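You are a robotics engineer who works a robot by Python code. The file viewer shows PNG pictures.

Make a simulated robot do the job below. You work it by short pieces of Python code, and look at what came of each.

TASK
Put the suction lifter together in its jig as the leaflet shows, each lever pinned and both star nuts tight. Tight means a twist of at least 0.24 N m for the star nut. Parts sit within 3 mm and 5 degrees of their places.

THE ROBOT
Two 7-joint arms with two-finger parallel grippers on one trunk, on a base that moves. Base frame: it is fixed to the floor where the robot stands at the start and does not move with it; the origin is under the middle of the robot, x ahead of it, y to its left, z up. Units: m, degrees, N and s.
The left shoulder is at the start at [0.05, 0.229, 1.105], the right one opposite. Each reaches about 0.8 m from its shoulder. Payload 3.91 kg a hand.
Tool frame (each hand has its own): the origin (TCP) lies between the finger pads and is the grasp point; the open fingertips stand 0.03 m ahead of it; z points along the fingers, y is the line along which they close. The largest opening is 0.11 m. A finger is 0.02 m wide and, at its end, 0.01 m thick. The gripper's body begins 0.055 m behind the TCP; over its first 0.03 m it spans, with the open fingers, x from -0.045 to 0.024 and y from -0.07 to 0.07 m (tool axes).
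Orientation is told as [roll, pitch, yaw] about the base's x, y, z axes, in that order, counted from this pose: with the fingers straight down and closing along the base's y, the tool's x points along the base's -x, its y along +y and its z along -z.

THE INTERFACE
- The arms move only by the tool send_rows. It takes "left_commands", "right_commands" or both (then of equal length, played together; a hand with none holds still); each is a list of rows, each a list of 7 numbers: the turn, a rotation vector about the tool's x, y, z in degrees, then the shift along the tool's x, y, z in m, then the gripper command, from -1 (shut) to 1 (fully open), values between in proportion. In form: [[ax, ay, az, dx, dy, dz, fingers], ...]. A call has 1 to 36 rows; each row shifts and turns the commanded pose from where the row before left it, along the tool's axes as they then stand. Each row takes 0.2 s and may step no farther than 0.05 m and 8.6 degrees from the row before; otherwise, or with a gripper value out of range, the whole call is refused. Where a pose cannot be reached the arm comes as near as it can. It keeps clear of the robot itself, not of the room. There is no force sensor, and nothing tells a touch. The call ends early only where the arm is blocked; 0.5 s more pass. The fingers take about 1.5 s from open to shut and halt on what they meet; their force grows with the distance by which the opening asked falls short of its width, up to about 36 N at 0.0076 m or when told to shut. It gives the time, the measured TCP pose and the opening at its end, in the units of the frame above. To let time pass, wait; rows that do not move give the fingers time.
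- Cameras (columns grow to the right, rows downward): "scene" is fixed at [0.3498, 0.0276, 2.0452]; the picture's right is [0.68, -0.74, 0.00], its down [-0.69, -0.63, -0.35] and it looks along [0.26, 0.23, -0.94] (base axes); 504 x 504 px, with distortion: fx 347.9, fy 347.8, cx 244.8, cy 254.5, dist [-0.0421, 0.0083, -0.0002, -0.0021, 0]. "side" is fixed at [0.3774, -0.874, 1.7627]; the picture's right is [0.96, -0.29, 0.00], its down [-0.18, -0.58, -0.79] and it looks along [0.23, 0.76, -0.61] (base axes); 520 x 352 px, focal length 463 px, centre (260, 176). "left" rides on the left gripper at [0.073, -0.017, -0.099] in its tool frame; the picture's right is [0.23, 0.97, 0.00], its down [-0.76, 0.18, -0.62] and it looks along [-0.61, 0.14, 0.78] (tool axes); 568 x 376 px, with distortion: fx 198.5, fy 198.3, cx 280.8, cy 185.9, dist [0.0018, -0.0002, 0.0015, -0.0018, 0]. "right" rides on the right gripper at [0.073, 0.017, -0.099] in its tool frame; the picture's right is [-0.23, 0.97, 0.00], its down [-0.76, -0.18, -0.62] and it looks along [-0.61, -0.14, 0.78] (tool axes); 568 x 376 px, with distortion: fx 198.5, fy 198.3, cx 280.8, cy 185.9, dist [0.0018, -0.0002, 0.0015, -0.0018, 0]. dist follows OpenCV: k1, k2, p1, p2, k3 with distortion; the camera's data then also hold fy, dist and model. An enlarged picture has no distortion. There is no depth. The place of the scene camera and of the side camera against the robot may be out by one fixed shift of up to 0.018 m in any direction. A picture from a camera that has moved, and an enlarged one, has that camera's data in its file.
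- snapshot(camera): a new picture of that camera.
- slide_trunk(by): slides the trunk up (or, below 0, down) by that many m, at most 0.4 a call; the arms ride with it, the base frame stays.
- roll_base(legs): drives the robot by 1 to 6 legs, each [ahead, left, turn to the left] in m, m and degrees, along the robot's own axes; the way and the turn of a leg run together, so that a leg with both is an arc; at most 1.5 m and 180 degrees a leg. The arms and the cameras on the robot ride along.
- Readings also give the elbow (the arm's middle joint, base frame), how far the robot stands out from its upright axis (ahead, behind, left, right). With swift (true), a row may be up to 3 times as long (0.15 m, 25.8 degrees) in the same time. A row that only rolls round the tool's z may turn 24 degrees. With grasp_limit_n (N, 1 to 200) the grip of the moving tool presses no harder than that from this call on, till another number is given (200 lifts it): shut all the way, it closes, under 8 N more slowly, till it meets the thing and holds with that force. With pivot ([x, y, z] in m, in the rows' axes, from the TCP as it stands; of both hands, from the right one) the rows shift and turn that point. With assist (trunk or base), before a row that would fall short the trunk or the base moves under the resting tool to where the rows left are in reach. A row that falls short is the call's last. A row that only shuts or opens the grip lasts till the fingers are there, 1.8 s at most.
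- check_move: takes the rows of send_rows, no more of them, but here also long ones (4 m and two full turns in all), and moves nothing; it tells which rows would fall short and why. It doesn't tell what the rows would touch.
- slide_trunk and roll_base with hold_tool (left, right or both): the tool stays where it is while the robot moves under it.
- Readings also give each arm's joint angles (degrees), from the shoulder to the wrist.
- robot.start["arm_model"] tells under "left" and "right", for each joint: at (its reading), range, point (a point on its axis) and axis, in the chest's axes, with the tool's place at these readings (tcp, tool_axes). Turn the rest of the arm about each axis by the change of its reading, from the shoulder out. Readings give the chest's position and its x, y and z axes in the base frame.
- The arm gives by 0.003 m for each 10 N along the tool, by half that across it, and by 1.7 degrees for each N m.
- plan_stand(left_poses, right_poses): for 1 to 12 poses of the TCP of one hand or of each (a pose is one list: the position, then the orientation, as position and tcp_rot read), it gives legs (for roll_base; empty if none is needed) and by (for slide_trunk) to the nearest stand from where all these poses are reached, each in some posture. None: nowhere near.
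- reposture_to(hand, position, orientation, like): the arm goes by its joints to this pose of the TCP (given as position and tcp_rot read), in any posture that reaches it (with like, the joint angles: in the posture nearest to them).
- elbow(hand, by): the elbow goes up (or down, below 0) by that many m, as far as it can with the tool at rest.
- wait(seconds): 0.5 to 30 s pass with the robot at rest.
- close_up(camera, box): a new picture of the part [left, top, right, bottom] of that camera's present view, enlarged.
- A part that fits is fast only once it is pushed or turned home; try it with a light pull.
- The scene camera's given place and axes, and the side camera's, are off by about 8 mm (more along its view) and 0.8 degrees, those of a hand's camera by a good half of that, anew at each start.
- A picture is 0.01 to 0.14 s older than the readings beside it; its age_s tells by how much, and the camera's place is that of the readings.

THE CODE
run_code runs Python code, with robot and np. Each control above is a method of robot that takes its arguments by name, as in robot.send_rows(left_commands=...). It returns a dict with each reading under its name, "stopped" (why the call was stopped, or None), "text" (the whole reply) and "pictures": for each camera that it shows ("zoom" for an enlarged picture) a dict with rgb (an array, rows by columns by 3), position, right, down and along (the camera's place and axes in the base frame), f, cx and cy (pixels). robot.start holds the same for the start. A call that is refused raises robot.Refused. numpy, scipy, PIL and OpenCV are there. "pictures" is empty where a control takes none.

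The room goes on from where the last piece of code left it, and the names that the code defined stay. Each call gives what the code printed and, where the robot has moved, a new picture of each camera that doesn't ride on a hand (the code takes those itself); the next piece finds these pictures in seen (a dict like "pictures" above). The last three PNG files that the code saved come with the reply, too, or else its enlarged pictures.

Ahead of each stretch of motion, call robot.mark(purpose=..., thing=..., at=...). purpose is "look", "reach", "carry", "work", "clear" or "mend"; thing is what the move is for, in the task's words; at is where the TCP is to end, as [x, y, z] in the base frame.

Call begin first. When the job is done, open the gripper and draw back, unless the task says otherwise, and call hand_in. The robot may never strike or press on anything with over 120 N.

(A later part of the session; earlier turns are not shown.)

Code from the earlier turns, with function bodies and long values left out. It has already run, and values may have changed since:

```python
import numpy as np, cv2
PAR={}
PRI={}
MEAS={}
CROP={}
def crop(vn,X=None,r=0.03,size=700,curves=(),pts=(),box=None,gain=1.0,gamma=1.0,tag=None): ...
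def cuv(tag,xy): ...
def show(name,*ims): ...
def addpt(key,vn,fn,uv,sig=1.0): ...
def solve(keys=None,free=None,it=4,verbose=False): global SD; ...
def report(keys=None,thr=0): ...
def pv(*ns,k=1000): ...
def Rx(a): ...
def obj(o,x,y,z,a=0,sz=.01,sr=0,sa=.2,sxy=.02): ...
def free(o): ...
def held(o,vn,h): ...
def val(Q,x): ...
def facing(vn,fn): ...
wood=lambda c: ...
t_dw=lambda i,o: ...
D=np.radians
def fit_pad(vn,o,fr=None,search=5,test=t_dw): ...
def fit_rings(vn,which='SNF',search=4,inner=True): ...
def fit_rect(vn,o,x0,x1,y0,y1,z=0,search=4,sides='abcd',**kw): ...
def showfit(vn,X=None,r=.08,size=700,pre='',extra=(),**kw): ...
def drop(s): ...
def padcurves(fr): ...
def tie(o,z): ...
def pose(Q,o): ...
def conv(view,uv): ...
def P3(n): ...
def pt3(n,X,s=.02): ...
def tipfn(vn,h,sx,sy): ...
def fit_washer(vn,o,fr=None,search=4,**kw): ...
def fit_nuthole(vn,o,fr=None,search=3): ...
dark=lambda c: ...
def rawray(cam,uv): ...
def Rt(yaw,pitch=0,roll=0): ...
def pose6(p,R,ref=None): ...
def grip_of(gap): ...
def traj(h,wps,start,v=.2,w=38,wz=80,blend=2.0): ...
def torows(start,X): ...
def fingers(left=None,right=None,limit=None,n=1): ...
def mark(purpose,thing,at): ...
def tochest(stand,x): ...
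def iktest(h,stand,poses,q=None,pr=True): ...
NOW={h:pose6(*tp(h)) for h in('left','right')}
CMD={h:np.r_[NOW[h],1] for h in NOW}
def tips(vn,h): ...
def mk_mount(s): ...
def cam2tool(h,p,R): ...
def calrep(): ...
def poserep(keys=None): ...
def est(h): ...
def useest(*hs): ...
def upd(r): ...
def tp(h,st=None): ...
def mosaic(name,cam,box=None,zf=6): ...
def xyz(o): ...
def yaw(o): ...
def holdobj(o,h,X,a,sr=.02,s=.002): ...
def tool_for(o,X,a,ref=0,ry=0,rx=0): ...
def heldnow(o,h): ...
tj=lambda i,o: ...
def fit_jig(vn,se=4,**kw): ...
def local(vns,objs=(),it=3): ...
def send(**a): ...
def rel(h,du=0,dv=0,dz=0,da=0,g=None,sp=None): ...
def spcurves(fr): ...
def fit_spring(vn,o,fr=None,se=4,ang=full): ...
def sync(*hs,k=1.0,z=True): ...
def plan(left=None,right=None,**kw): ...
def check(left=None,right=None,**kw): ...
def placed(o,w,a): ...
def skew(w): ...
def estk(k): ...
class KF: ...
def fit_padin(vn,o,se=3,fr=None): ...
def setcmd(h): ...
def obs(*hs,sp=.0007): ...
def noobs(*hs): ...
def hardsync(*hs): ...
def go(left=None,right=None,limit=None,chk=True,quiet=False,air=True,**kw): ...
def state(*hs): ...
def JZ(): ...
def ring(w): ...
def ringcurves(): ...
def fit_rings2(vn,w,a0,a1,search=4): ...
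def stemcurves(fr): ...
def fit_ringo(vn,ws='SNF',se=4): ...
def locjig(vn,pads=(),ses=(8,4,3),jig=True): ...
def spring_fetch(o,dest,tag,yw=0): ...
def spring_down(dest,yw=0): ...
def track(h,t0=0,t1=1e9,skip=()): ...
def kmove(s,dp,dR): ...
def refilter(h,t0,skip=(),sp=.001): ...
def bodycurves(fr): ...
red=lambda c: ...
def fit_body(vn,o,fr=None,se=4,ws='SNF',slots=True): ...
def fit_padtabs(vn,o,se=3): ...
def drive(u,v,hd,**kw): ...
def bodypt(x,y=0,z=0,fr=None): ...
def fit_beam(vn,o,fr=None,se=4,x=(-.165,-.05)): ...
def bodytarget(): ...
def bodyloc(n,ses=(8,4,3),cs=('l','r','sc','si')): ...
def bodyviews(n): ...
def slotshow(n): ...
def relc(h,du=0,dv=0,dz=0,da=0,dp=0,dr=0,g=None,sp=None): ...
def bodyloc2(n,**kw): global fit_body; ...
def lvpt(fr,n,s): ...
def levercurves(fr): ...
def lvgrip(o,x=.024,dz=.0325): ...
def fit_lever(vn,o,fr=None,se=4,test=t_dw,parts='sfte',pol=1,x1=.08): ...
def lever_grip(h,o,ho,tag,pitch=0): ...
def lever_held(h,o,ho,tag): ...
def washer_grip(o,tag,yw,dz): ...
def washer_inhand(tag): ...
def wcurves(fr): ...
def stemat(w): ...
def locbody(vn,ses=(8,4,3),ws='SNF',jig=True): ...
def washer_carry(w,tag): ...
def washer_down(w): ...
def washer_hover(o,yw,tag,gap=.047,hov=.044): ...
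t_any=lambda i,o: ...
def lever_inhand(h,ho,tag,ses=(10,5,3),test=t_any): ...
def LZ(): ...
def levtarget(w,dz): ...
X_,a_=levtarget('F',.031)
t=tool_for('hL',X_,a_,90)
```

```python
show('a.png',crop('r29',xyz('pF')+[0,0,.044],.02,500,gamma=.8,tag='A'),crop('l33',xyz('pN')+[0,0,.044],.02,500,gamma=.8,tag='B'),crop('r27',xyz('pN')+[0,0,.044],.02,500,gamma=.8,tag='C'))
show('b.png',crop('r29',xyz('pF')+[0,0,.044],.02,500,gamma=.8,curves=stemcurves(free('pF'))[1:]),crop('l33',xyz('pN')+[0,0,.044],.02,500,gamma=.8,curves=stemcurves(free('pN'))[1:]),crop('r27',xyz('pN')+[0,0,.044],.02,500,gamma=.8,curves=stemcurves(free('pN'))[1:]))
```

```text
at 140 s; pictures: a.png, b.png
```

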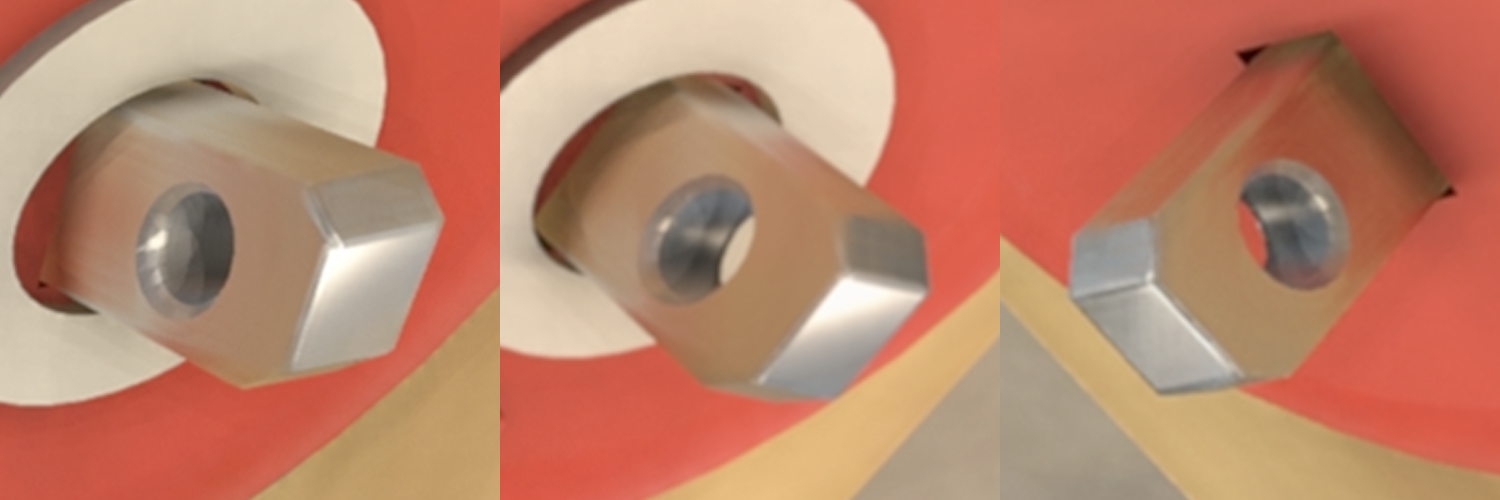

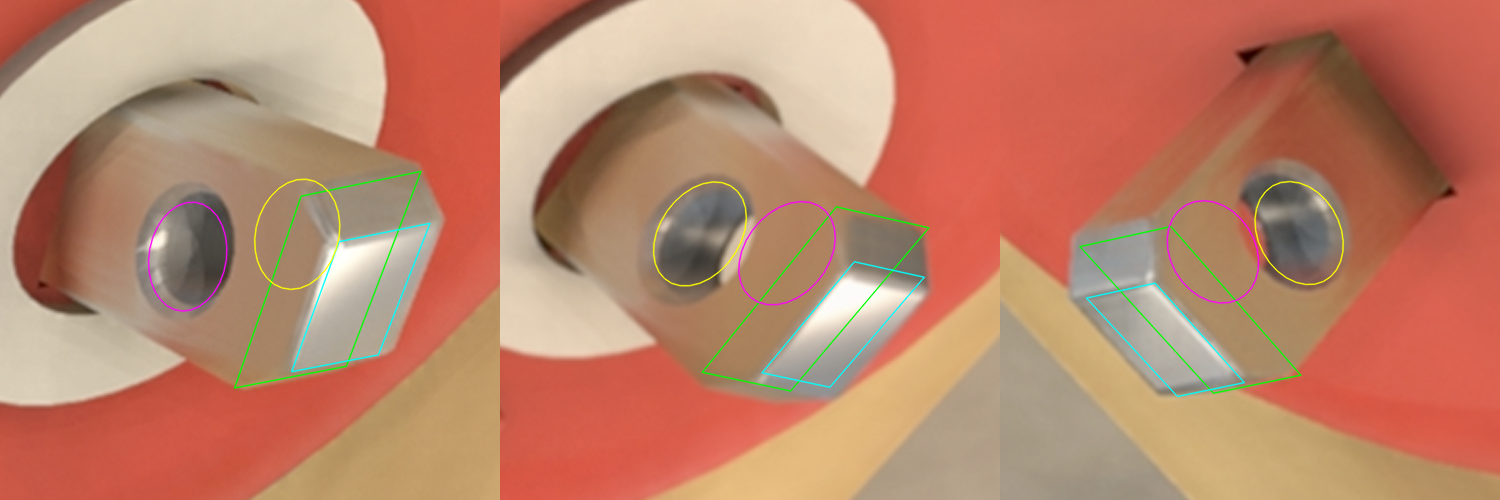

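```python
PAR['st.cy']=.004
def stpt(o,n,sx,sy):
    def f(Q):
        p,R=pose(Q,o);x,z={'h':(0,'st.hz'),'t':('st.cx','st.h'),'s':('st.x','st.ch')}[n];return p+R@np.array([sx*val(Q,x),sy*Q['st.y'],val(Q,z)])
    return f
CS={('A','pF'):[('h',0,1,185,251),('t',1,1,334,245),('t',1,-1,444,219),('t',-1,1,293,370),('t',-1,-1,393,352),('s',1,1,306,187),('s',1,-1,417,163),('s',-1,1,245,387)],
('B','pN'):[('h',0,-1,196,240),('t',-1,-1,343,275),('t',-1,1,430,291),('t',1,-1,254,383),('t',1,1,336,399),('s',-1,-1,340,214),('s',-1,1,421,228),('s',1,-1,206,383)],
('C','pN'):[('h',0,-1,294,224),('t',1,-1,157,283),('t',1,1,70,298),('t',-1,-1,243,378),('t',-1,1,162,396),('s',1,-1,157,218),('s',1,1,73,235),('s',-1,-1,290,376)]}
for k in [k for k in MEAS if ':pS' in k or ':pN' in k or ':pF' in k]: del MEAS[k]
for o in('pS','pN','pF'):
    for t_ in'xy': PRI[o+'.'+t_]=(PAR[o+'.'+t_],.001)
    PRI[o+'.a']=(PAR[o+'.a'],.005)
for n_ in('st.x','st.y','st.h','st.hz','st.cx','st.ch'): PRI[n_]=(PAR[n_],.001)
for (tag,o),L_ in CS.items():
    for n,sx,sy,x,y in L_: addpt('stclick:%s%s%d%d'%(tag,n,sx,sy),CROP[tag][0],stpt(o,n,sx,sy),cuv(tag,(x,y)),1.)
def fit_tabs(vn,o,se=3):
    fit_padin(vn,o,se);MEAS.pop(vn+':'+o+':disct',None)
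for se in(4,3):
    for vn in('r29','l33','sc28','r27'):
        for o in('pN','pF'): fit_tabs(vn,o,se)
    fit_tabs('sc28','pS',se)
    ks=[k for k in MEAS if 'stclick' in k or ':pN' in k or ':pF' in k or ':pS' in k];solve(ks,free=lambda n:n[:3]=='st.' or n[:3] in('pN.','pF.','pS.'))
report(ks,1.0);pv('st.x','st.y','st.h','st.hz','st.cx','st.ch',*[o+t for o in('pN','pF','pS') for t in('.x','.y','.a')]);PAR['st.cy']=PAR['st.y']
print('hole z',JZ()+PAR['st.hz'],'lever hole z',LZ()+PAR['lv.hz'])
X_,a_=levtarget('F',.031);print(heldnow('hL','left')-np.r_[X_,a_,0,0])
show('a.png',crop('l33',xyz('pF')+[0,0,.055],.02,500,gamma=.7,curves=stemcurves(free('pF'))[1:3]))
```

```text
stclick:Ah01 2 med 1.69 mean -0.36
   stclick:At11 2 med 1.52 mean -0.94
   stclick:At-11 2 med 1.54 mean -1.54
   stclick:At-1-1 2 med 1.59 mean -1.11
   stclick:As11 2 med 1.18 mean 0.28
   stclick:As-11 2 med 1.95 mean -1.95
   stclick:Bt-1-1 2 med 1.33 mean 0.08
   stclick:Bt1-1 2 med 1.21 mean -0.14
   stclick:Bs-11 2 med 1.12 mean 1.12
   stclick:Ct1-1 2 med 1.79 mean -1.79
   stclick:Ct-1-1 2 med 1.19 mean -1.19
   stclick:Ct-11 2 med 1.37 mean -1.37
   stclick:Cs-1-1 2 med 1.13 mean -1.13
   l33:pF:tabe-1 6 med 2.39 mean 2.37
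   r27:pN:tabe1 4 med 1.97 mean -1.33
st.x=7.66(0.07) st.y=3.60(0.05) st.h=55.81(0.08) st.hz=42.26(0.19) st.cx=4.87(0.07) st.ch=51.90(0.09) pN.x=532.83(0.03) pN.y=207.79(0.02) pN.a=90.04(0.03) pF.x=666.98(0.03) pF.y=207.10(0.03) pF.a=89.85(0.03) pS.x=599.46(0.35) pS.y=-18.06(0.12) pS.a=89.41(0.27)
hole z 0.8795554072988907 lever hole z 0.8792859467345153
[ 0.0001 -0.0007 -0.001  -0.1316  0.0448  0.242 ]
at 140 s; pictures: a.png
```

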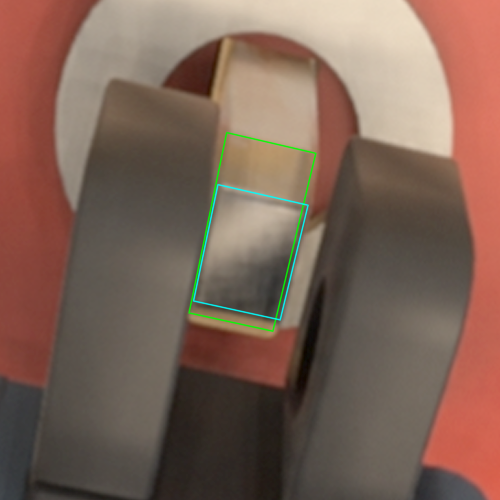

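```python
def lever_down(h,ho,w,tag,k=.6,dv=.0003):
    X_,a_=levtarget(w,0);X_[1]+=dv*(1 if w!='S' else -1);useest(h);e=np.r_[X_,a_]-heldnow(ho,h)[:4];print('corr',np.round(e,4))
    obs(h,sp=.001);t=tool_for(ho,X_,a_,NOW[h][3]);c=CMD[h]
    xy=k*(c[:2]+e[:2])+(1-k)*t[:2]
    r=go(**{h:[[*xy,c[2]-.002,*t[3:],None,.008],[*xy,c[2]-.012,None,None,None,None,.012],[*xy,t[2]+.003,None,None,None,None,.03],[*xy,t[2]-.0005,None,None,None,None,.012]]},blend=1,air=False,quiet=True)
    mosaic(tag,h,[0,0,568,250],4);locbody(tag);useest(h);state(h)
    print('lever off',np.round(heldnow(ho,h)-np.r_[levtarget(w,0)[0],a_,0,0],4))
    show('a.png',showfit(tag,size=900),crop(tag,xyz('p'+w)+[0,0,.045],.03,450,gamma=.7,curves=stemcurves(free('p'+w))[1:3]+levercurves(held(ho,tag,h))[:2]))
lever_down('left','hL','F','l34')
```

```text
corr [-0.0001  0.001  -0.03    0.1316]
rms 0.56
left [0.6658 0.2299 0.9006] [89.9  0.4 -0.3] err [-1.1 -0.1  1.3] [-0.1  0.3 -0.2] gap 0.0254 [76, 46, -78, 110, -98, 95, -27] elb [0.51 0.49 1.06]
t 142.8 base [0.238 0.053] -0.1 chest z 1.1153 stopped None
lever off [-0.001   0.0001  0.001  -0.0655  0.2686 -0.1613]
at 143 s; pictures: scene, side, a.png
```

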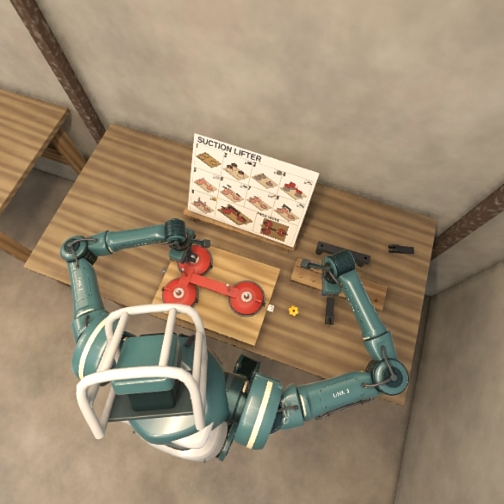

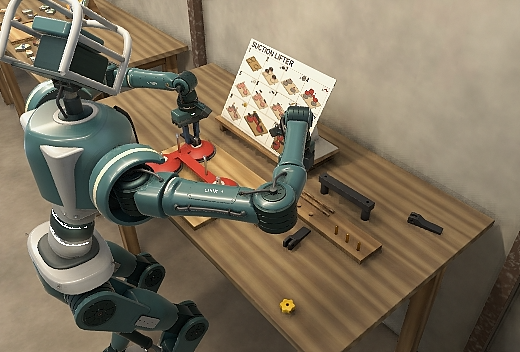

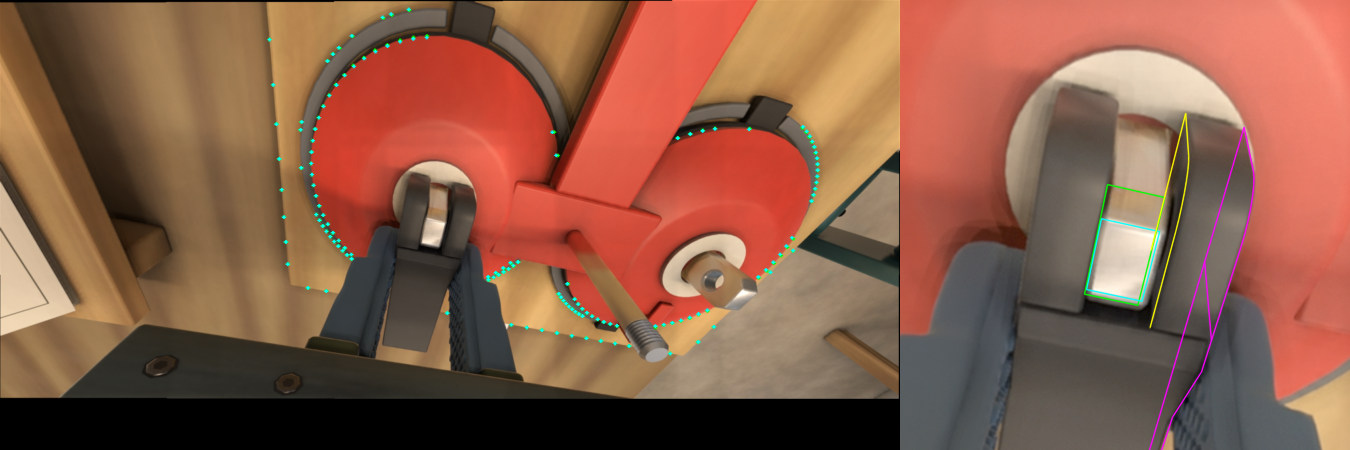

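```python
mark('clear','lever',[.667,.23,.985]);fingers(left=grip_of(.042))
go(left=[[None,None,.915,None,None,None,None,.06],[None,None,.985,80]])
for uv in((421,350),(412,420),(404,480)):
    o,d=rawray('scene',uv);print('wall foot',o+d*(-o[2]/d[2]))
o,d=rawray('scene',(300,120));
stC=(.255,-.15,20,1.11)
gM=lvgrip('levM');gR=lvgrip('levR');print(gM,gR)
iktest('left',stC,[[.6,.16,.985,100],[*gM[:2],.95,10],[*gM,10],[*gM[:2],.98,10],[.533,.23,.98,90],[.533,.23,.9,90]])
iktest('right',stC,[[.79,-.28,.98,-55],[*gR[:2],.92,-73],[*gR,-73],[*gR[:2],.92,-73,-15],[*gR,-73,-15],[.6,-.042,.95,-90,-15],[.6,-.042,.9,-90,-15]])
mosaic('sc35','scene',[170,240,225,290]);mosaic('si35','side',[165,125,225,175]);mosaic('l35','left',[200,40,400,240],5)
obj('LF',*levtarget('F',0)[0],90,sxy=.002,sz=.002)
show('a.png',crop('l35',size=500,curves=levercurves(free('LF'))[:1],gamma=.8),crop('si35',xyz('pF')+[0,.02,.04],.06,500,gamma=.7),crop('sc35',xyz('pF')+[0,.02,.04],.06,500,gamma=.7))
```

```text
gaps 0.0421 0.0451 t 143.3 None
left [0.6662 0.2286 0.9858] [80.2  0.1 -0.4] err [-0.8 -1.4  0.8] [ 0.2  0.  -0.3] gap 0.0421 [87, 45, -75, 109, -88, 102, -36] elb [0.52 0.49 1.11]
t 145.0 base [0.238 0.053] -0.1 chest z 1.1143 stopped None
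wall foot [ 0.8369 -0.9987  0.    ]
wall foot [ 0.4535 -1.0166  0.    ]
wall foot [ 0.1589 -1.0312  0.    ]
[ 0.6445 -0.3106  0.8518] [ 0.97   -0.4963  0.8518]
left [  0.6     0.16    0.985 100.      0.      0.   ] e 0.0/0.0 [ 94  45 -83 108 -84  98 -36] elb [0.37 0.35 1.13]
left [ 0.645 -0.311  0.95  10.     0.     0.   ] e 132.8/132.8 [ 91 -22 -84  64 -93  90 -85] elb [0.53 0.05 1.12]
left [ 0.645 -0.311  0.852 10.     0.     0.   ] e 133.5/133.5 [ 83 -22 -98  64 -93  83 -86] elb [0.53 0.05 1.07]
left [ 0.645 -0.311  0.98  10.     0.     0.   ] e 117.5/125.2 [105 -22 -93  64 -75  82 -88] elb [0.52 0.05 1.18]
left [ 0.533  0.23   0.98  90.     0.     0.   ] e 0.0/44.2 [ 109   63 -101  118  -79   91  -55] elb [0.28 0.38 1.16]
left [ 0.533  0.23   0.9   90.     0.     0.   ] e 0.0/0.0 [  96   63 -102  119  -90   84  -54] elb [0.28 0.39 1.12]
right [  0.79  -0.28   0.98 -55.     0.     0.  ] e 0.0/0.0 [100  60 -92 101 -84  95 -64] elb [ 0.63 -0.53  1.14]
right [  0.97   -0.496   0.92  -73.      0.      0.   ] e 0.1/0.1 [  91   44  -94   20  -87   89 -111] elb [ 0.67 -0.45  1.11]
right [  0.97   -0.496   0.852 -73.      0.      0.   ] e 0.4/0.4 [  82   38  -90    8  -86   83 -117] elb [ 0.68 -0.42  1.08]
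right [  0.97   -0.496   0.92  -73.    -15.      0.   ] e 0.0/0.0 [  92   50  -98   42 -100   86  -95] elb [ 0.66 -0.49  1.12]
right [  0.97   -0.496   0.852 -73.    -15.      0.   ] e 0.0/0.0 [ 84  49 -96  39 -99  79 -94] elb [ 0.66 -0.48  1.08]
right [  0.6    -0.042   0.95  -90.    -15.      0.   ] e 0.0/0.0 [ 108   10 -105  101  -70   90   17] elb [ 0.67 -0.28  1.2 ]
right [  0.6    -0.042   0.9   -90.    -15.      0.   ] e 0.0/0.0 [ 103    8 -109  101  -75   86   18] elb [ 0.67 -0.27  1.18]
at 145 s; pictures: scene, side, a.png
```

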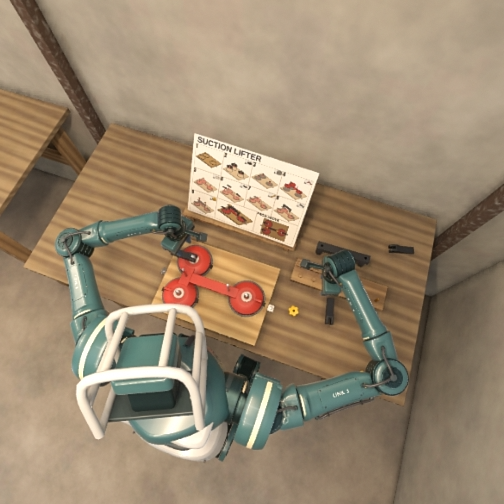

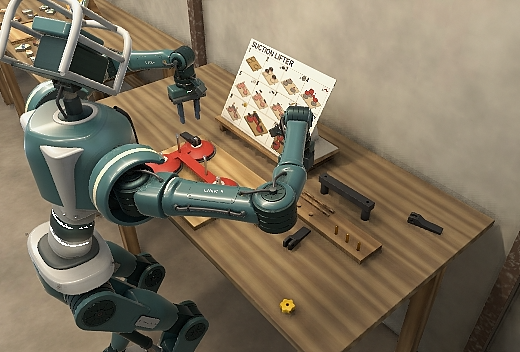

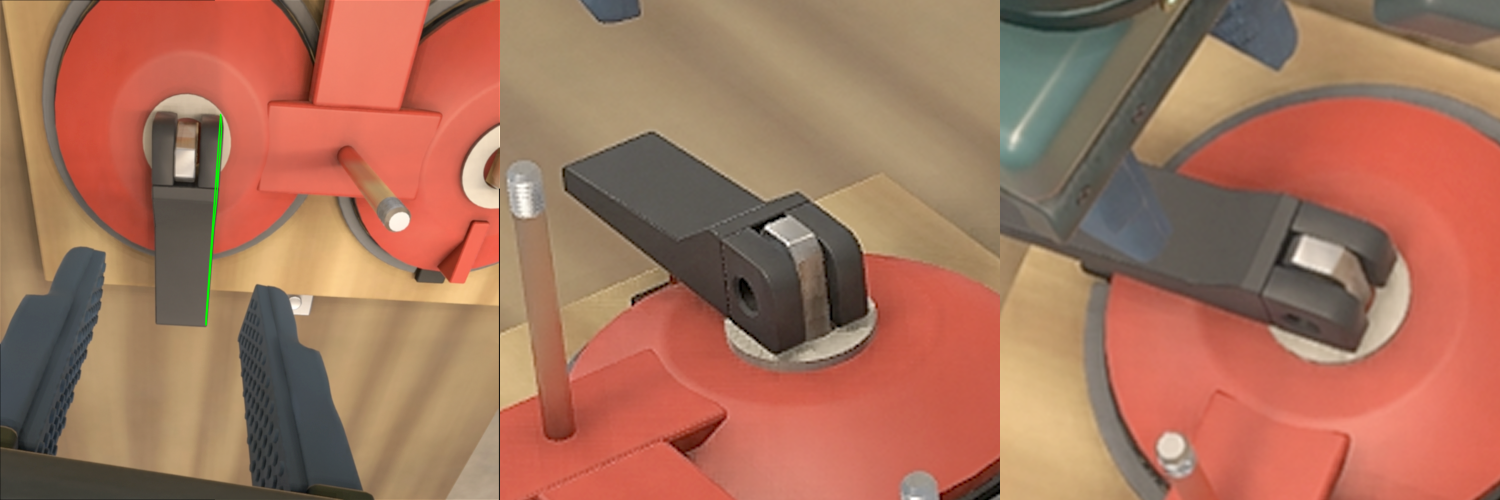

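```python
g=lvgrip('levM');mark('reach','lever',g)
r=go(left=[[.693,.398,1.0,160,0,30]],right=[[g[0],g[1],.94,yaw('levM'),0,0,grip_of(.045)],[g[0],g[1],.895,yaw('levM'),0,0,None,.08]])
mosaic('r36','right',[170,40,400,240],4)
for se in(12,6,3): fit_lever('r36','levM',se=se,test=t_any);local(['r36'])
report([k for k in MEAS if k[:3]=='r36'],.6);useest('right');state('right');obs('right',sp=.001)
if lever_grip('right','levM','hR','r37'):
    lever_inhand('right','hR','r37')
    X_,a_=levtarget('S',.031);t=tool_for('hR',X_,a_,-90);print(t);mark('carry','lever',t)
    r=go(right=[[None,None,.89,None,None,None,None,.1],[.63,-.2,.955,-45,0,0],[t[0],t[1]-.01,.96,t[3],0,0],[t[0],t[1],t[2]+.01,t[3],0,0,None,.1],list(t)+[None,.03]])
    mosaic('r38','right',[0,0,568,250],4);locbody('r38');useest('right');lever_inhand('right','hR','r38',(5,3),test=lambda i,o:dark(i)&(o[:,0]>i[:,0]+15))
    print(heldnow('hR','right')-np.r_[X_,a_,0,0])
    show('a.png',showfit('r38',size=900),crop('r38',xyz('pS')+[0,0,.06],.025,450,gamma=.7,curves=stemcurves(free('pS'))[1:3]+levercurves(held('hR','r38','right'))))
```

```text
left [0.6935 0.3981 1.0003] [159.9  -0.3  29.9] err [0.5 0.1 0.3] [-0.1 -0.3 -0.1] gap 0.0421 [84, 64, -73, 82, -64, 102, 3] elb [0.44 0.55 1.11]
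right [ 0.6453 -0.3115  0.8933] [ 9.6 -0.   0.1] err [ 0.7 -0.9 -1.7] [-0.1 -0.   0.1] gap 0.0451 [85, 74, -91, 109, -93, 85, -154] elb [ 0.39 -0.47  1.11]
t 148.5 base [0.238 0.053] -0.1 chest z 1.1193 stopped None
   r36:levM:sb1 21 med 0.65 mean -0.12
   r36:levM:s3-1 6 med 3.87 mean -2.30
right [ 0.6459 -0.3118  0.8938] [ 9.5 -0.1  0. ] err [ 1.2 -0.9 -0.7] [-0.1 -0.1  0. ] gap 0.0451 [85, 74, -91, 109, -93, 85, -154] elb [ 0.39 -0.47  1.11]
t 148.5 base [0.238 0.053] -0.1 chest z 1.1193 stopped None
right [ 0.6459 -0.3094  0.8525] [ 9.6 -0.1  0.1] err [1.4 1.3 0.2] [-0.1 -0.1  0.1] gap 0.0451 [82, 73, -92, 108, -96, 81, -154] elb [ 0.39 -0.47  1.09]
t 149.7 base [0.238 0.053] -0.1 chest z 1.111 stopped None
gaps 0.0421 0.0253 t 151.3 None
hR.x=-25.92(0.10) hR.y=-0.22(0.03) hR.z=-33.12(0.30) hR.a=1.43(0.23) hR.rx=-0.11(0.11) hR.ry=0.12(0.11)
hR.x=-25.78(0.08) hR.y=-0.24(0.03) hR.z=-33.47(0.19) hR.a=1.21(0.21) hR.rx=-0.07(0.11) hR.ry=0.22(0.09)
   r37:hR:sb1 22 med 0.72 mean -0.24
[  0.5988  -0.0437   0.932  -91.8026  -0.2211   0.0727]
right [ 0.5985 -0.0458  0.9321] [-91.6  -0.    0. ] err [-0.4 -2.1  0.1] [ 0.2  0.2 -0.1] gap 0.0253 [91, 36, -89, 120, -88, 91, -4] elb [ 0.55 -0.34  1.12]
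t 155.9 base [0.238 0.053] -0.1 chest z 1.1106 stopped None
rms 0.54
hR.x=-25.33(0.27) hR.y=-0.08(0.03) hR.z=-34.03(0.20) hR.a=-0.45(0.27) hR.rx=-0.31(0.10) hR.ry=0.12(0.11)
[-0.0004 -0.0018 -0.0013 -1.427   0.1155 -0.3072]
at 156 s; pictures: scene, side, a.png
```

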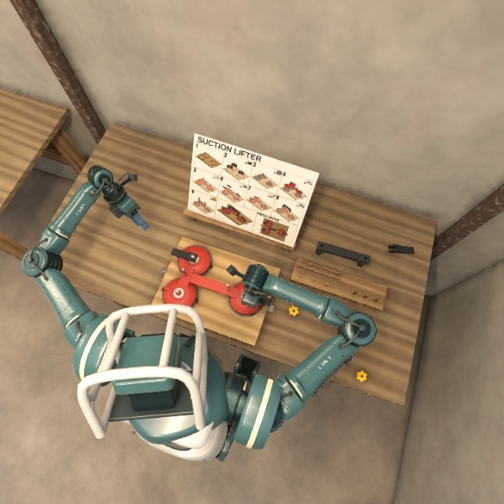

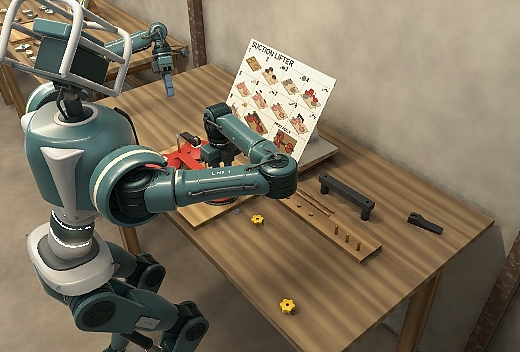

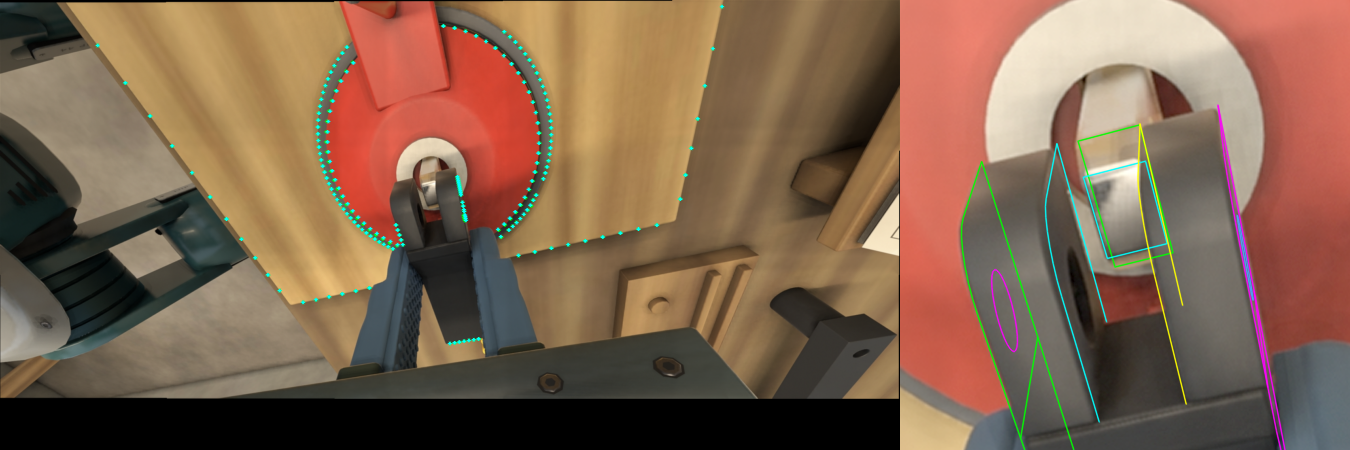

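```python
PRI['hR.a']=(0,D(.1));PAR['hR.a']=0;PRI['hR.z']=(-.0331,.0002);PAR['hR.z']=-.0331;PAR['hR.x']=-.0257
tb=lambda i,o:dark(i)&(o[:,0]>i[:,0]+15)
lever_inhand('right','hR','r38',(6,4,3),test=tb)
for se in(4,3):
    fit_lever('r37','hR',held('hR','r37','right'),se,parts='fe',test=t_any);solve([k for k in MEAS if ':hR' in k],free=lambda n:n.startswith('hR.'))
report([k for k in MEAS if ':hR' in k]);pv(*['hR.'+t for t in('x','y','z','a','rx','ry')])
X_,a_=levtarget('S',.031);print(heldnow('hR','right')-np.r_[X_,a_,0,0])
show('a.png',crop('r38',xyz('pS')+[0,-.005,.06],.025,600,gamma=.7,curves=stemcurves(free('pS'))[1:3]+levercurves(held('hR','r38','right'))),crop('r38',xyz('pS')+[0,0,.05],.015,600,gamma=.7))
```

```text
hR.x=-25.86(0.25) hR.y=-0.04(0.03) hR.z=-33.53(0.17) hR.a=-0.03(0.09) hR.rx=-0.29(0.10) hR.ry=0.13(0.11)
   r38:hR:s1-1 5 med 1.18 mean 1.18
   r38:hR:sb1 20 med 0.38 mean 0.96
   r38:hR:s1-1 5 med 0.82 mean 0.82
   r38:hR:e 7 med 0.03 mean -0.01
   r37:hR:f-1 5 med 0.07 mean 0.04
   r37:hR:e 7 med 0.05 mean 0.06
hR.x=-25.54(0.06) hR.y=-0.04(0.03) hR.z=-33.71(0.14) hR.a=-0.02(0.09) hR.rx=-0.31(0.10) hR.ry=0.22(0.07)
[-0.0004 -0.0016 -0.001  -1.0009  0.2171 -0.3058]
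at 156 s; pictures: a.png
```

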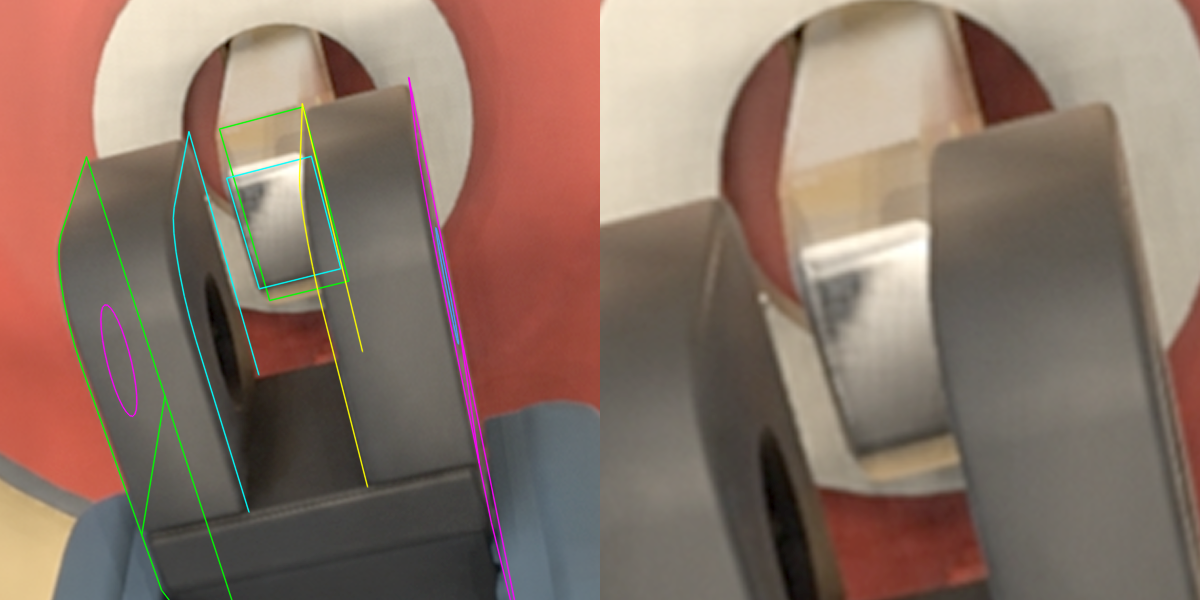

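```python
PAR['lv.g']=.0049
lever_down('right','hR','S','r39',k=.5,dv=.0001)
```

```text
corr [ 0.0004  0.0015 -0.03    1.0009]
rms 0.38
right [ 0.5994 -0.044   0.9024] [-90.6  -0.3   0.2] err [ 0.4 -0.9  1.7] [ 0.  -0.1 -0.1] gap 0.0253 [88, 35, -92, 120, -93, 89, -5] elb [ 0.55 -0.34  1.1 ]
t 158.2 base [0.238 0.053] -0.1 chest z 1.1107 stopped None
lever off [ 0.0003 -0.0006  0.0011  0.0177 -0.1192 -0.0722]
at 158 s; pictures: scene, side, a.png
```

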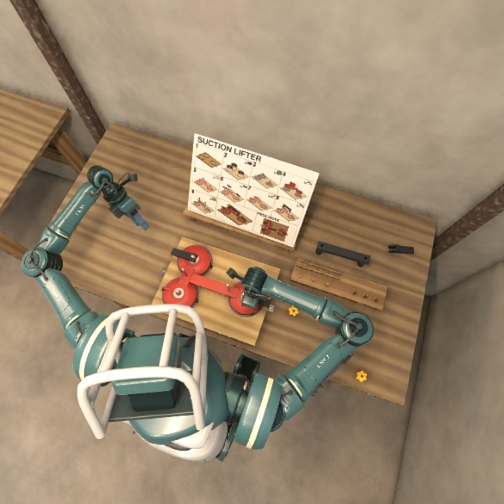

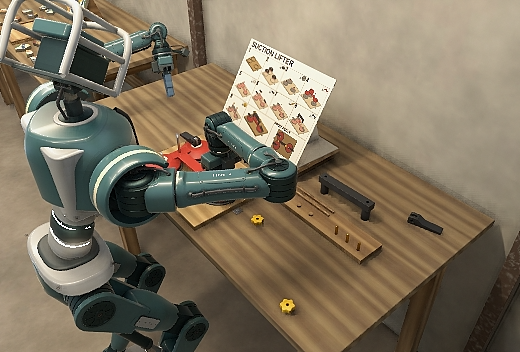

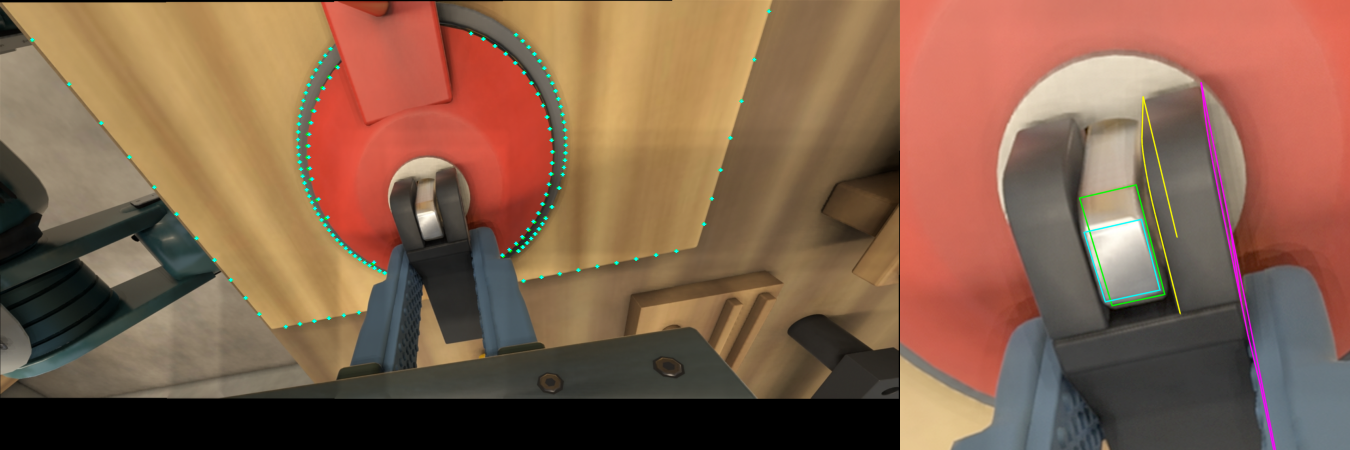

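```python
mark('clear','lever',[.62,-.12,.985]);fingers(right=grip_of(.044))
go(right=[[None,None,.915,None,None,None,None,.06],[None,None,.97],[.64,-.14,.985,-130,0,0]],quiet=True)
g=lvgrip('levR');mark('reach','lever',g)
r=drive(.25,-.27,22)
if not r['stopped']:
    a=yaw('levR')-180
    r=go(right=[[g[0]-.02,g[1]+.01,.95,a,0,0],[g[0],g[1],.92,a,0,0],[g[0],g[1],.895,a,0,0,None,.08]],w=42)
    if r:
        mosaic('r40','right',[170,20,400,240],4)
        for se in(12,6,3): fit_lever('r40','levR',se=se,test=t_any);local(['r40'])
        report([k for k in MEAS if k[:3]=='r40'],.6);useest('right');state('right')
        show('a.png',showfit('r40',size=600,extra=levercurves(free('levR')),gamma=.8))
```

```text
gaps 0.0421 0.0442 t 159.0 None
left [0.5477 0.2197 1.0005] [181.   -0.2  29.9] err [0. 0. 0.] [0. 0. 0.] gap 0.0421 [85, 64, -73, 81, -64, 102, 3] elb [0.25 0.27 1.1 ]
right [ 0.6903 -0.3016  0.9846] [-108.6   -0.1   -0. ] err [0. 0. 0.] [0. 0. 0.] gap 0.0442 [97, 50, -86, 115, -82, 96, 15] elb [ 0.65 -0.6   1.14]
t 164.7 base [ 0.243 -0.267] 21.0 chest z 1.1129 stopped None
right [ 0.9683 -0.4968  0.8948] [-253.4    0.1   -0.1] err [-1.7 -0.5 -0.2] [-0.   0.1 -0.1] gap 0.0442 [88, 41, -91, 34, -89, 87, 87] elb [ 0.67 -0.55  1.1 ]
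t 169.4 base [ 0.243 -0.268] 21.0 chest z 1.1089 stopped None
   r40:levR:s11 6 med 0.73 mean 0.71
   r40:levR:s31 9 med 0.94 mean -0.94
   r40:levR:sb-1 20 med 0.79 mean -0.06
right [ 0.9686 -0.4962  0.8939] [-253.8   -0.1   -0. ] err [-0.3  0.5 -1.1] [-0.4 -0.1 -0. ] gap 0.0442 [88, 41, -91, 34, -89, 87, 87] elb [ 0.67 -0.55  1.1 ]
t 169.4 base [ 0.243 -0.268] 21.0 chest z 1.1089 stopped None
at 169 s; pictures: scene, side, a.png
```

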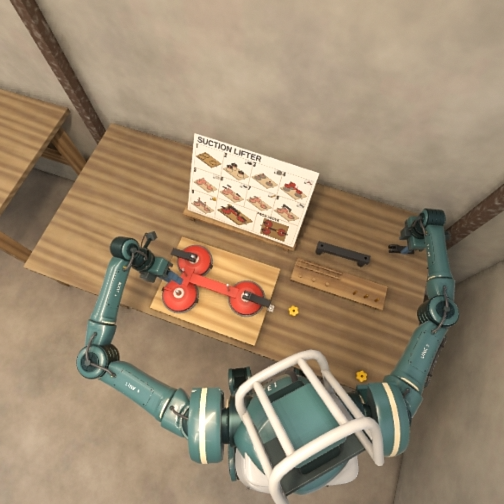

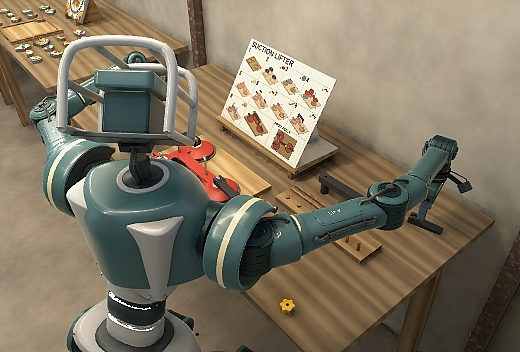

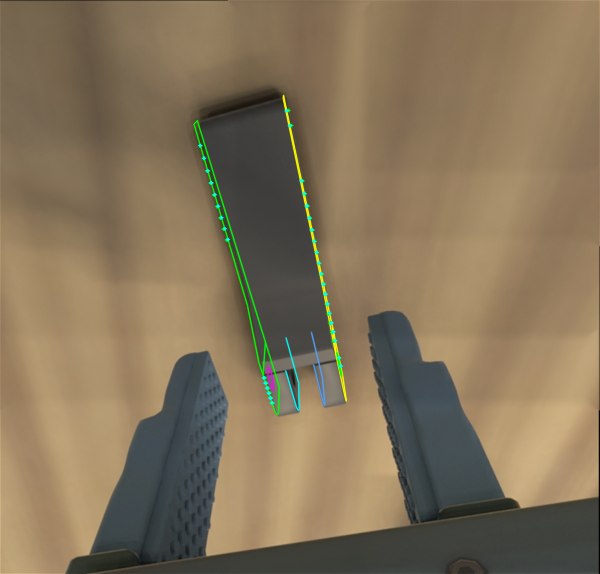

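```python
obs('right',sp=.001)
g=lvgrip('levR');a=yaw('levR')-180
go(right=[[g[0],g[1],g[2]+.012,a,0,0,None,.1],[g[0],g[1],g[2]+.0005,a,0,0,None,.04]])
fingers(right=-1,limit=25)
drop(':hR');holdobj('hR','right',xyz('levR'),yaw('levR'),sr=.002,s=.001);PRI['hR.z']=(PAR['hR.z'],.0003)
PAR['hR.a']=np.pi;PRI['hR.a']=(np.pi,D(.1));PAR['hR.y']=-.0001
mark('carry','lever',[.80,-.38,.985])
go(right=[[None,None,.89,None,None,None,None,.1],[.78,-.37,.99,-170,0,0]],w=42)
mosaic('r41','right',[200,10,370,240],5);lever_inhand('right','hR','r41',(8,5,3),test=tb)
mosaic('l41','left',[100,0,568,250],4);mosaic('sc41','scene',[150,235,290,335])
show('a.png',showfit('r41',size=500,extra=levercurves(held('hR','r41','right')),gamma=.8),crop('l41',size=900,curves=stemcurves(free('pN'))[1:3]))
PHI=55;CT=np.array([.0085,0,.03])
def pinpose(C,yw,pitch,roll=0,ct=CT): return [*(np.array(C)-Rt(yw,pitch,roll)@ct),yw,pitch,roll]
HZ=JZ()+PAR['st.hz']
for st in((.13,.02,20,1.11),(.12,.0,15,1.2)):
    print(st);iktest('right',st,[[.6,0,.99,-170],[.533,.231,.9,-90],[.6,-.1,.99,-90],pinpose([.745,-.374,.8515],-45,-PHI),[.6,-.15,.99,-120],pinpose([.485,.207,HZ],-180,90-PHI),pinpose([.52,.207,HZ],-180,90-PHI),pinpose([.55,-.018,HZ],-180,90-PHI),pinpose([.587,-.018,HZ],-180,90-PHI),[.6,-.15,.99,-120],pinpose([.745,-.455,.8515],-45,-PHI)])
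```

```text
right [ 0.9712 -0.4966  0.8542] [-253.4    0.1   -0.1] err [ 1.2 -0.4  1.9] [-0.1  0.1 -0.1] gap 0.0442 [83, 38, -90, 29, -89, 83, 85] elb [ 0.67 -0.54  1.08]
t 170.8 base [ 0.243 -0.268] 21.0 chest z 1.1089 stopped None
gaps 0.0421 0.0254 t 171.7 None
right [ 0.7813 -0.3697  0.9897] [-169.9   -0.3    0.3] err [ 1.3  0.3 -0.3] [ 0.1 -0.3  0.3] gap 0.0253 [97, 56, -87, 100, -85, 98, 54] elb [ 0.64 -0.63  1.14]
t 175.0 base [ 0.243 -0.268] 21.0 chest z 1.1144 stopped None
hR.x=24.36(0.05) hR.y=-0.02(0.09) hR.z=-34.85(0.29) hR.a=180.03(0.08) hR.rx=-0.11(0.11) hR.ry=0.07(0.11)
(0.13, 0.02, 20, 1.11)
right [   0.6     0.      0.99 -170.      0.      0.  ] e 219.3/544.8 [  99    2 -146    3  147 -114  171] elb [ 0.54 -0.07  1.14]
right [  0.533   0.231   0.9   -90.      0.      0.   ] e 174.0/200.8 [  93  -22 -146    3  156 -114  136] elb [0.48 0.04 1.11]
right [  0.6   -0.1    0.99 -90.     0.     0.  ] e 302.2/302.2 [  97  -22 -146    3  134 -114  130] elb [0.48 0.04 1.13]
right [  0.731  -0.36    0.876 -45.    -55.      0.   ] e 440.9/440.9 [  65  -22 -146    3   71 -103  111] elb [0.45 0.03 0.98]
right [   0.6    -0.15    0.99 -120.      0.      0.  ] e 345.4/413.8 [  96  -22 -146    3  130 -114  159] elb [0.48 0.04 1.12]
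right [   0.461    0.207    0.899 -180.      35.       0.   ] e 443.4/443.4 [ 102  -22 -146    3  144 -114  171] elb [0.47 0.04 1.15]
right [   0.496    0.207    0.899 -180.      35.       0.   ] e 427.9/427.9 [ 102  -22 -146    3  142 -114  171] elb [0.47 0.04 1.15]
right [   0.526   -0.018    0.899 -180.      35.       0.   ] e 451.1/451.1 [  99  -22 -146    3  127 -114  171] elb [0.48 0.04 1.14]
right [   0.563   -0.018    0.899 -180.      35.       0.   ] e 438.1/438.1 [ 100  -22 -146    3  125 -114  171] elb [0.48 0.04 1.14]
right [   0.6    -0.15    0.99 -120.      0.      0.  ] e 345.4/404.4 [  96  -22 -146    3  130 -114  159] elb [0.48 0.04 1.12]
right [  0.731  -0.441   0.876 -45.    -55.      0.   ] e 516.9/516.9 [  63  -22 -146    3   69 -105  113] elb [0.44 0.03 0.97]
(0.12, 0.0, 15, 1.2)
right [   0.6     0.      0.99 -170.      0.      0.  ] e 196.7/267.8 [ 112   24 -146   74  159  -55  171] elb [ 0.52 -0.25  1.29]
right [  0.533   0.231   0.9   -90.      0.      0.   ] e 0.2/165.5 [  99  -18 -130   61  123  -59  171] elb [ 0.48 -0.03  1.23]
right [  0.6   -0.1    0.99 -90.     0.     0.  ] e 0.0/0.1 [ 107   49 -115  109   97  -75  161] elb [ 0.49 -0.37  1.25]
right [  0.731  -0.36    0.876 -45.    -55.      0.   ] e 0.0/0.0 [ 66  64 -99  93  19 -76 116] elb [ 0.43 -0.43  1.13]
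right [   0.6    -0.15    0.99 -120.      0.      0.  ] e 27.3/27.3 [  41   46  -31  109   65 -114  171] elb [ 0.44 -0.38  1.05]
right [   0.461    0.207    0.899 -180.      35.       0.   ] e 212.6/212.6 [-23 -22 -26 124 -20 -65 171] elb [ 0.1  -0.11  0.93]
right [   0.496    0.207    0.899 -180.      35.       0.   ] e 209.9/209.9 [-14 -22 -22 119 -19 -70 171] elb [ 0.15 -0.1   0.92]
right [   0.526   -0.018    0.899 -180.      35.       0.   ] e 76.0/183.8 [-10 -22  -6 134 -23 -88 171] elb [ 0.17 -0.1   0.92]
right [   0.563   -0.018    0.899 -180.      35.       0.   ] e 70.8/70.8 [ -3 -22  -2 127 -22 -88 171] elb [ 0.2  -0.09  0.91]
right [   0.6    -0.15    0.99 -120.      0.      0.  ] e 82.4/82.4 [  39  -22   33  103  -45 -114   93] elb [ 0.39 -0.05  0.99]
right [  0.731  -0.441   0.876 -45.    -55.      0.   ] e 0.0/39.5 [ 17   9  32  88 -27 -58  30] elb [ 0.34 -0.24  0.91]
at 175 s; pictures: scene, side, a.png
```

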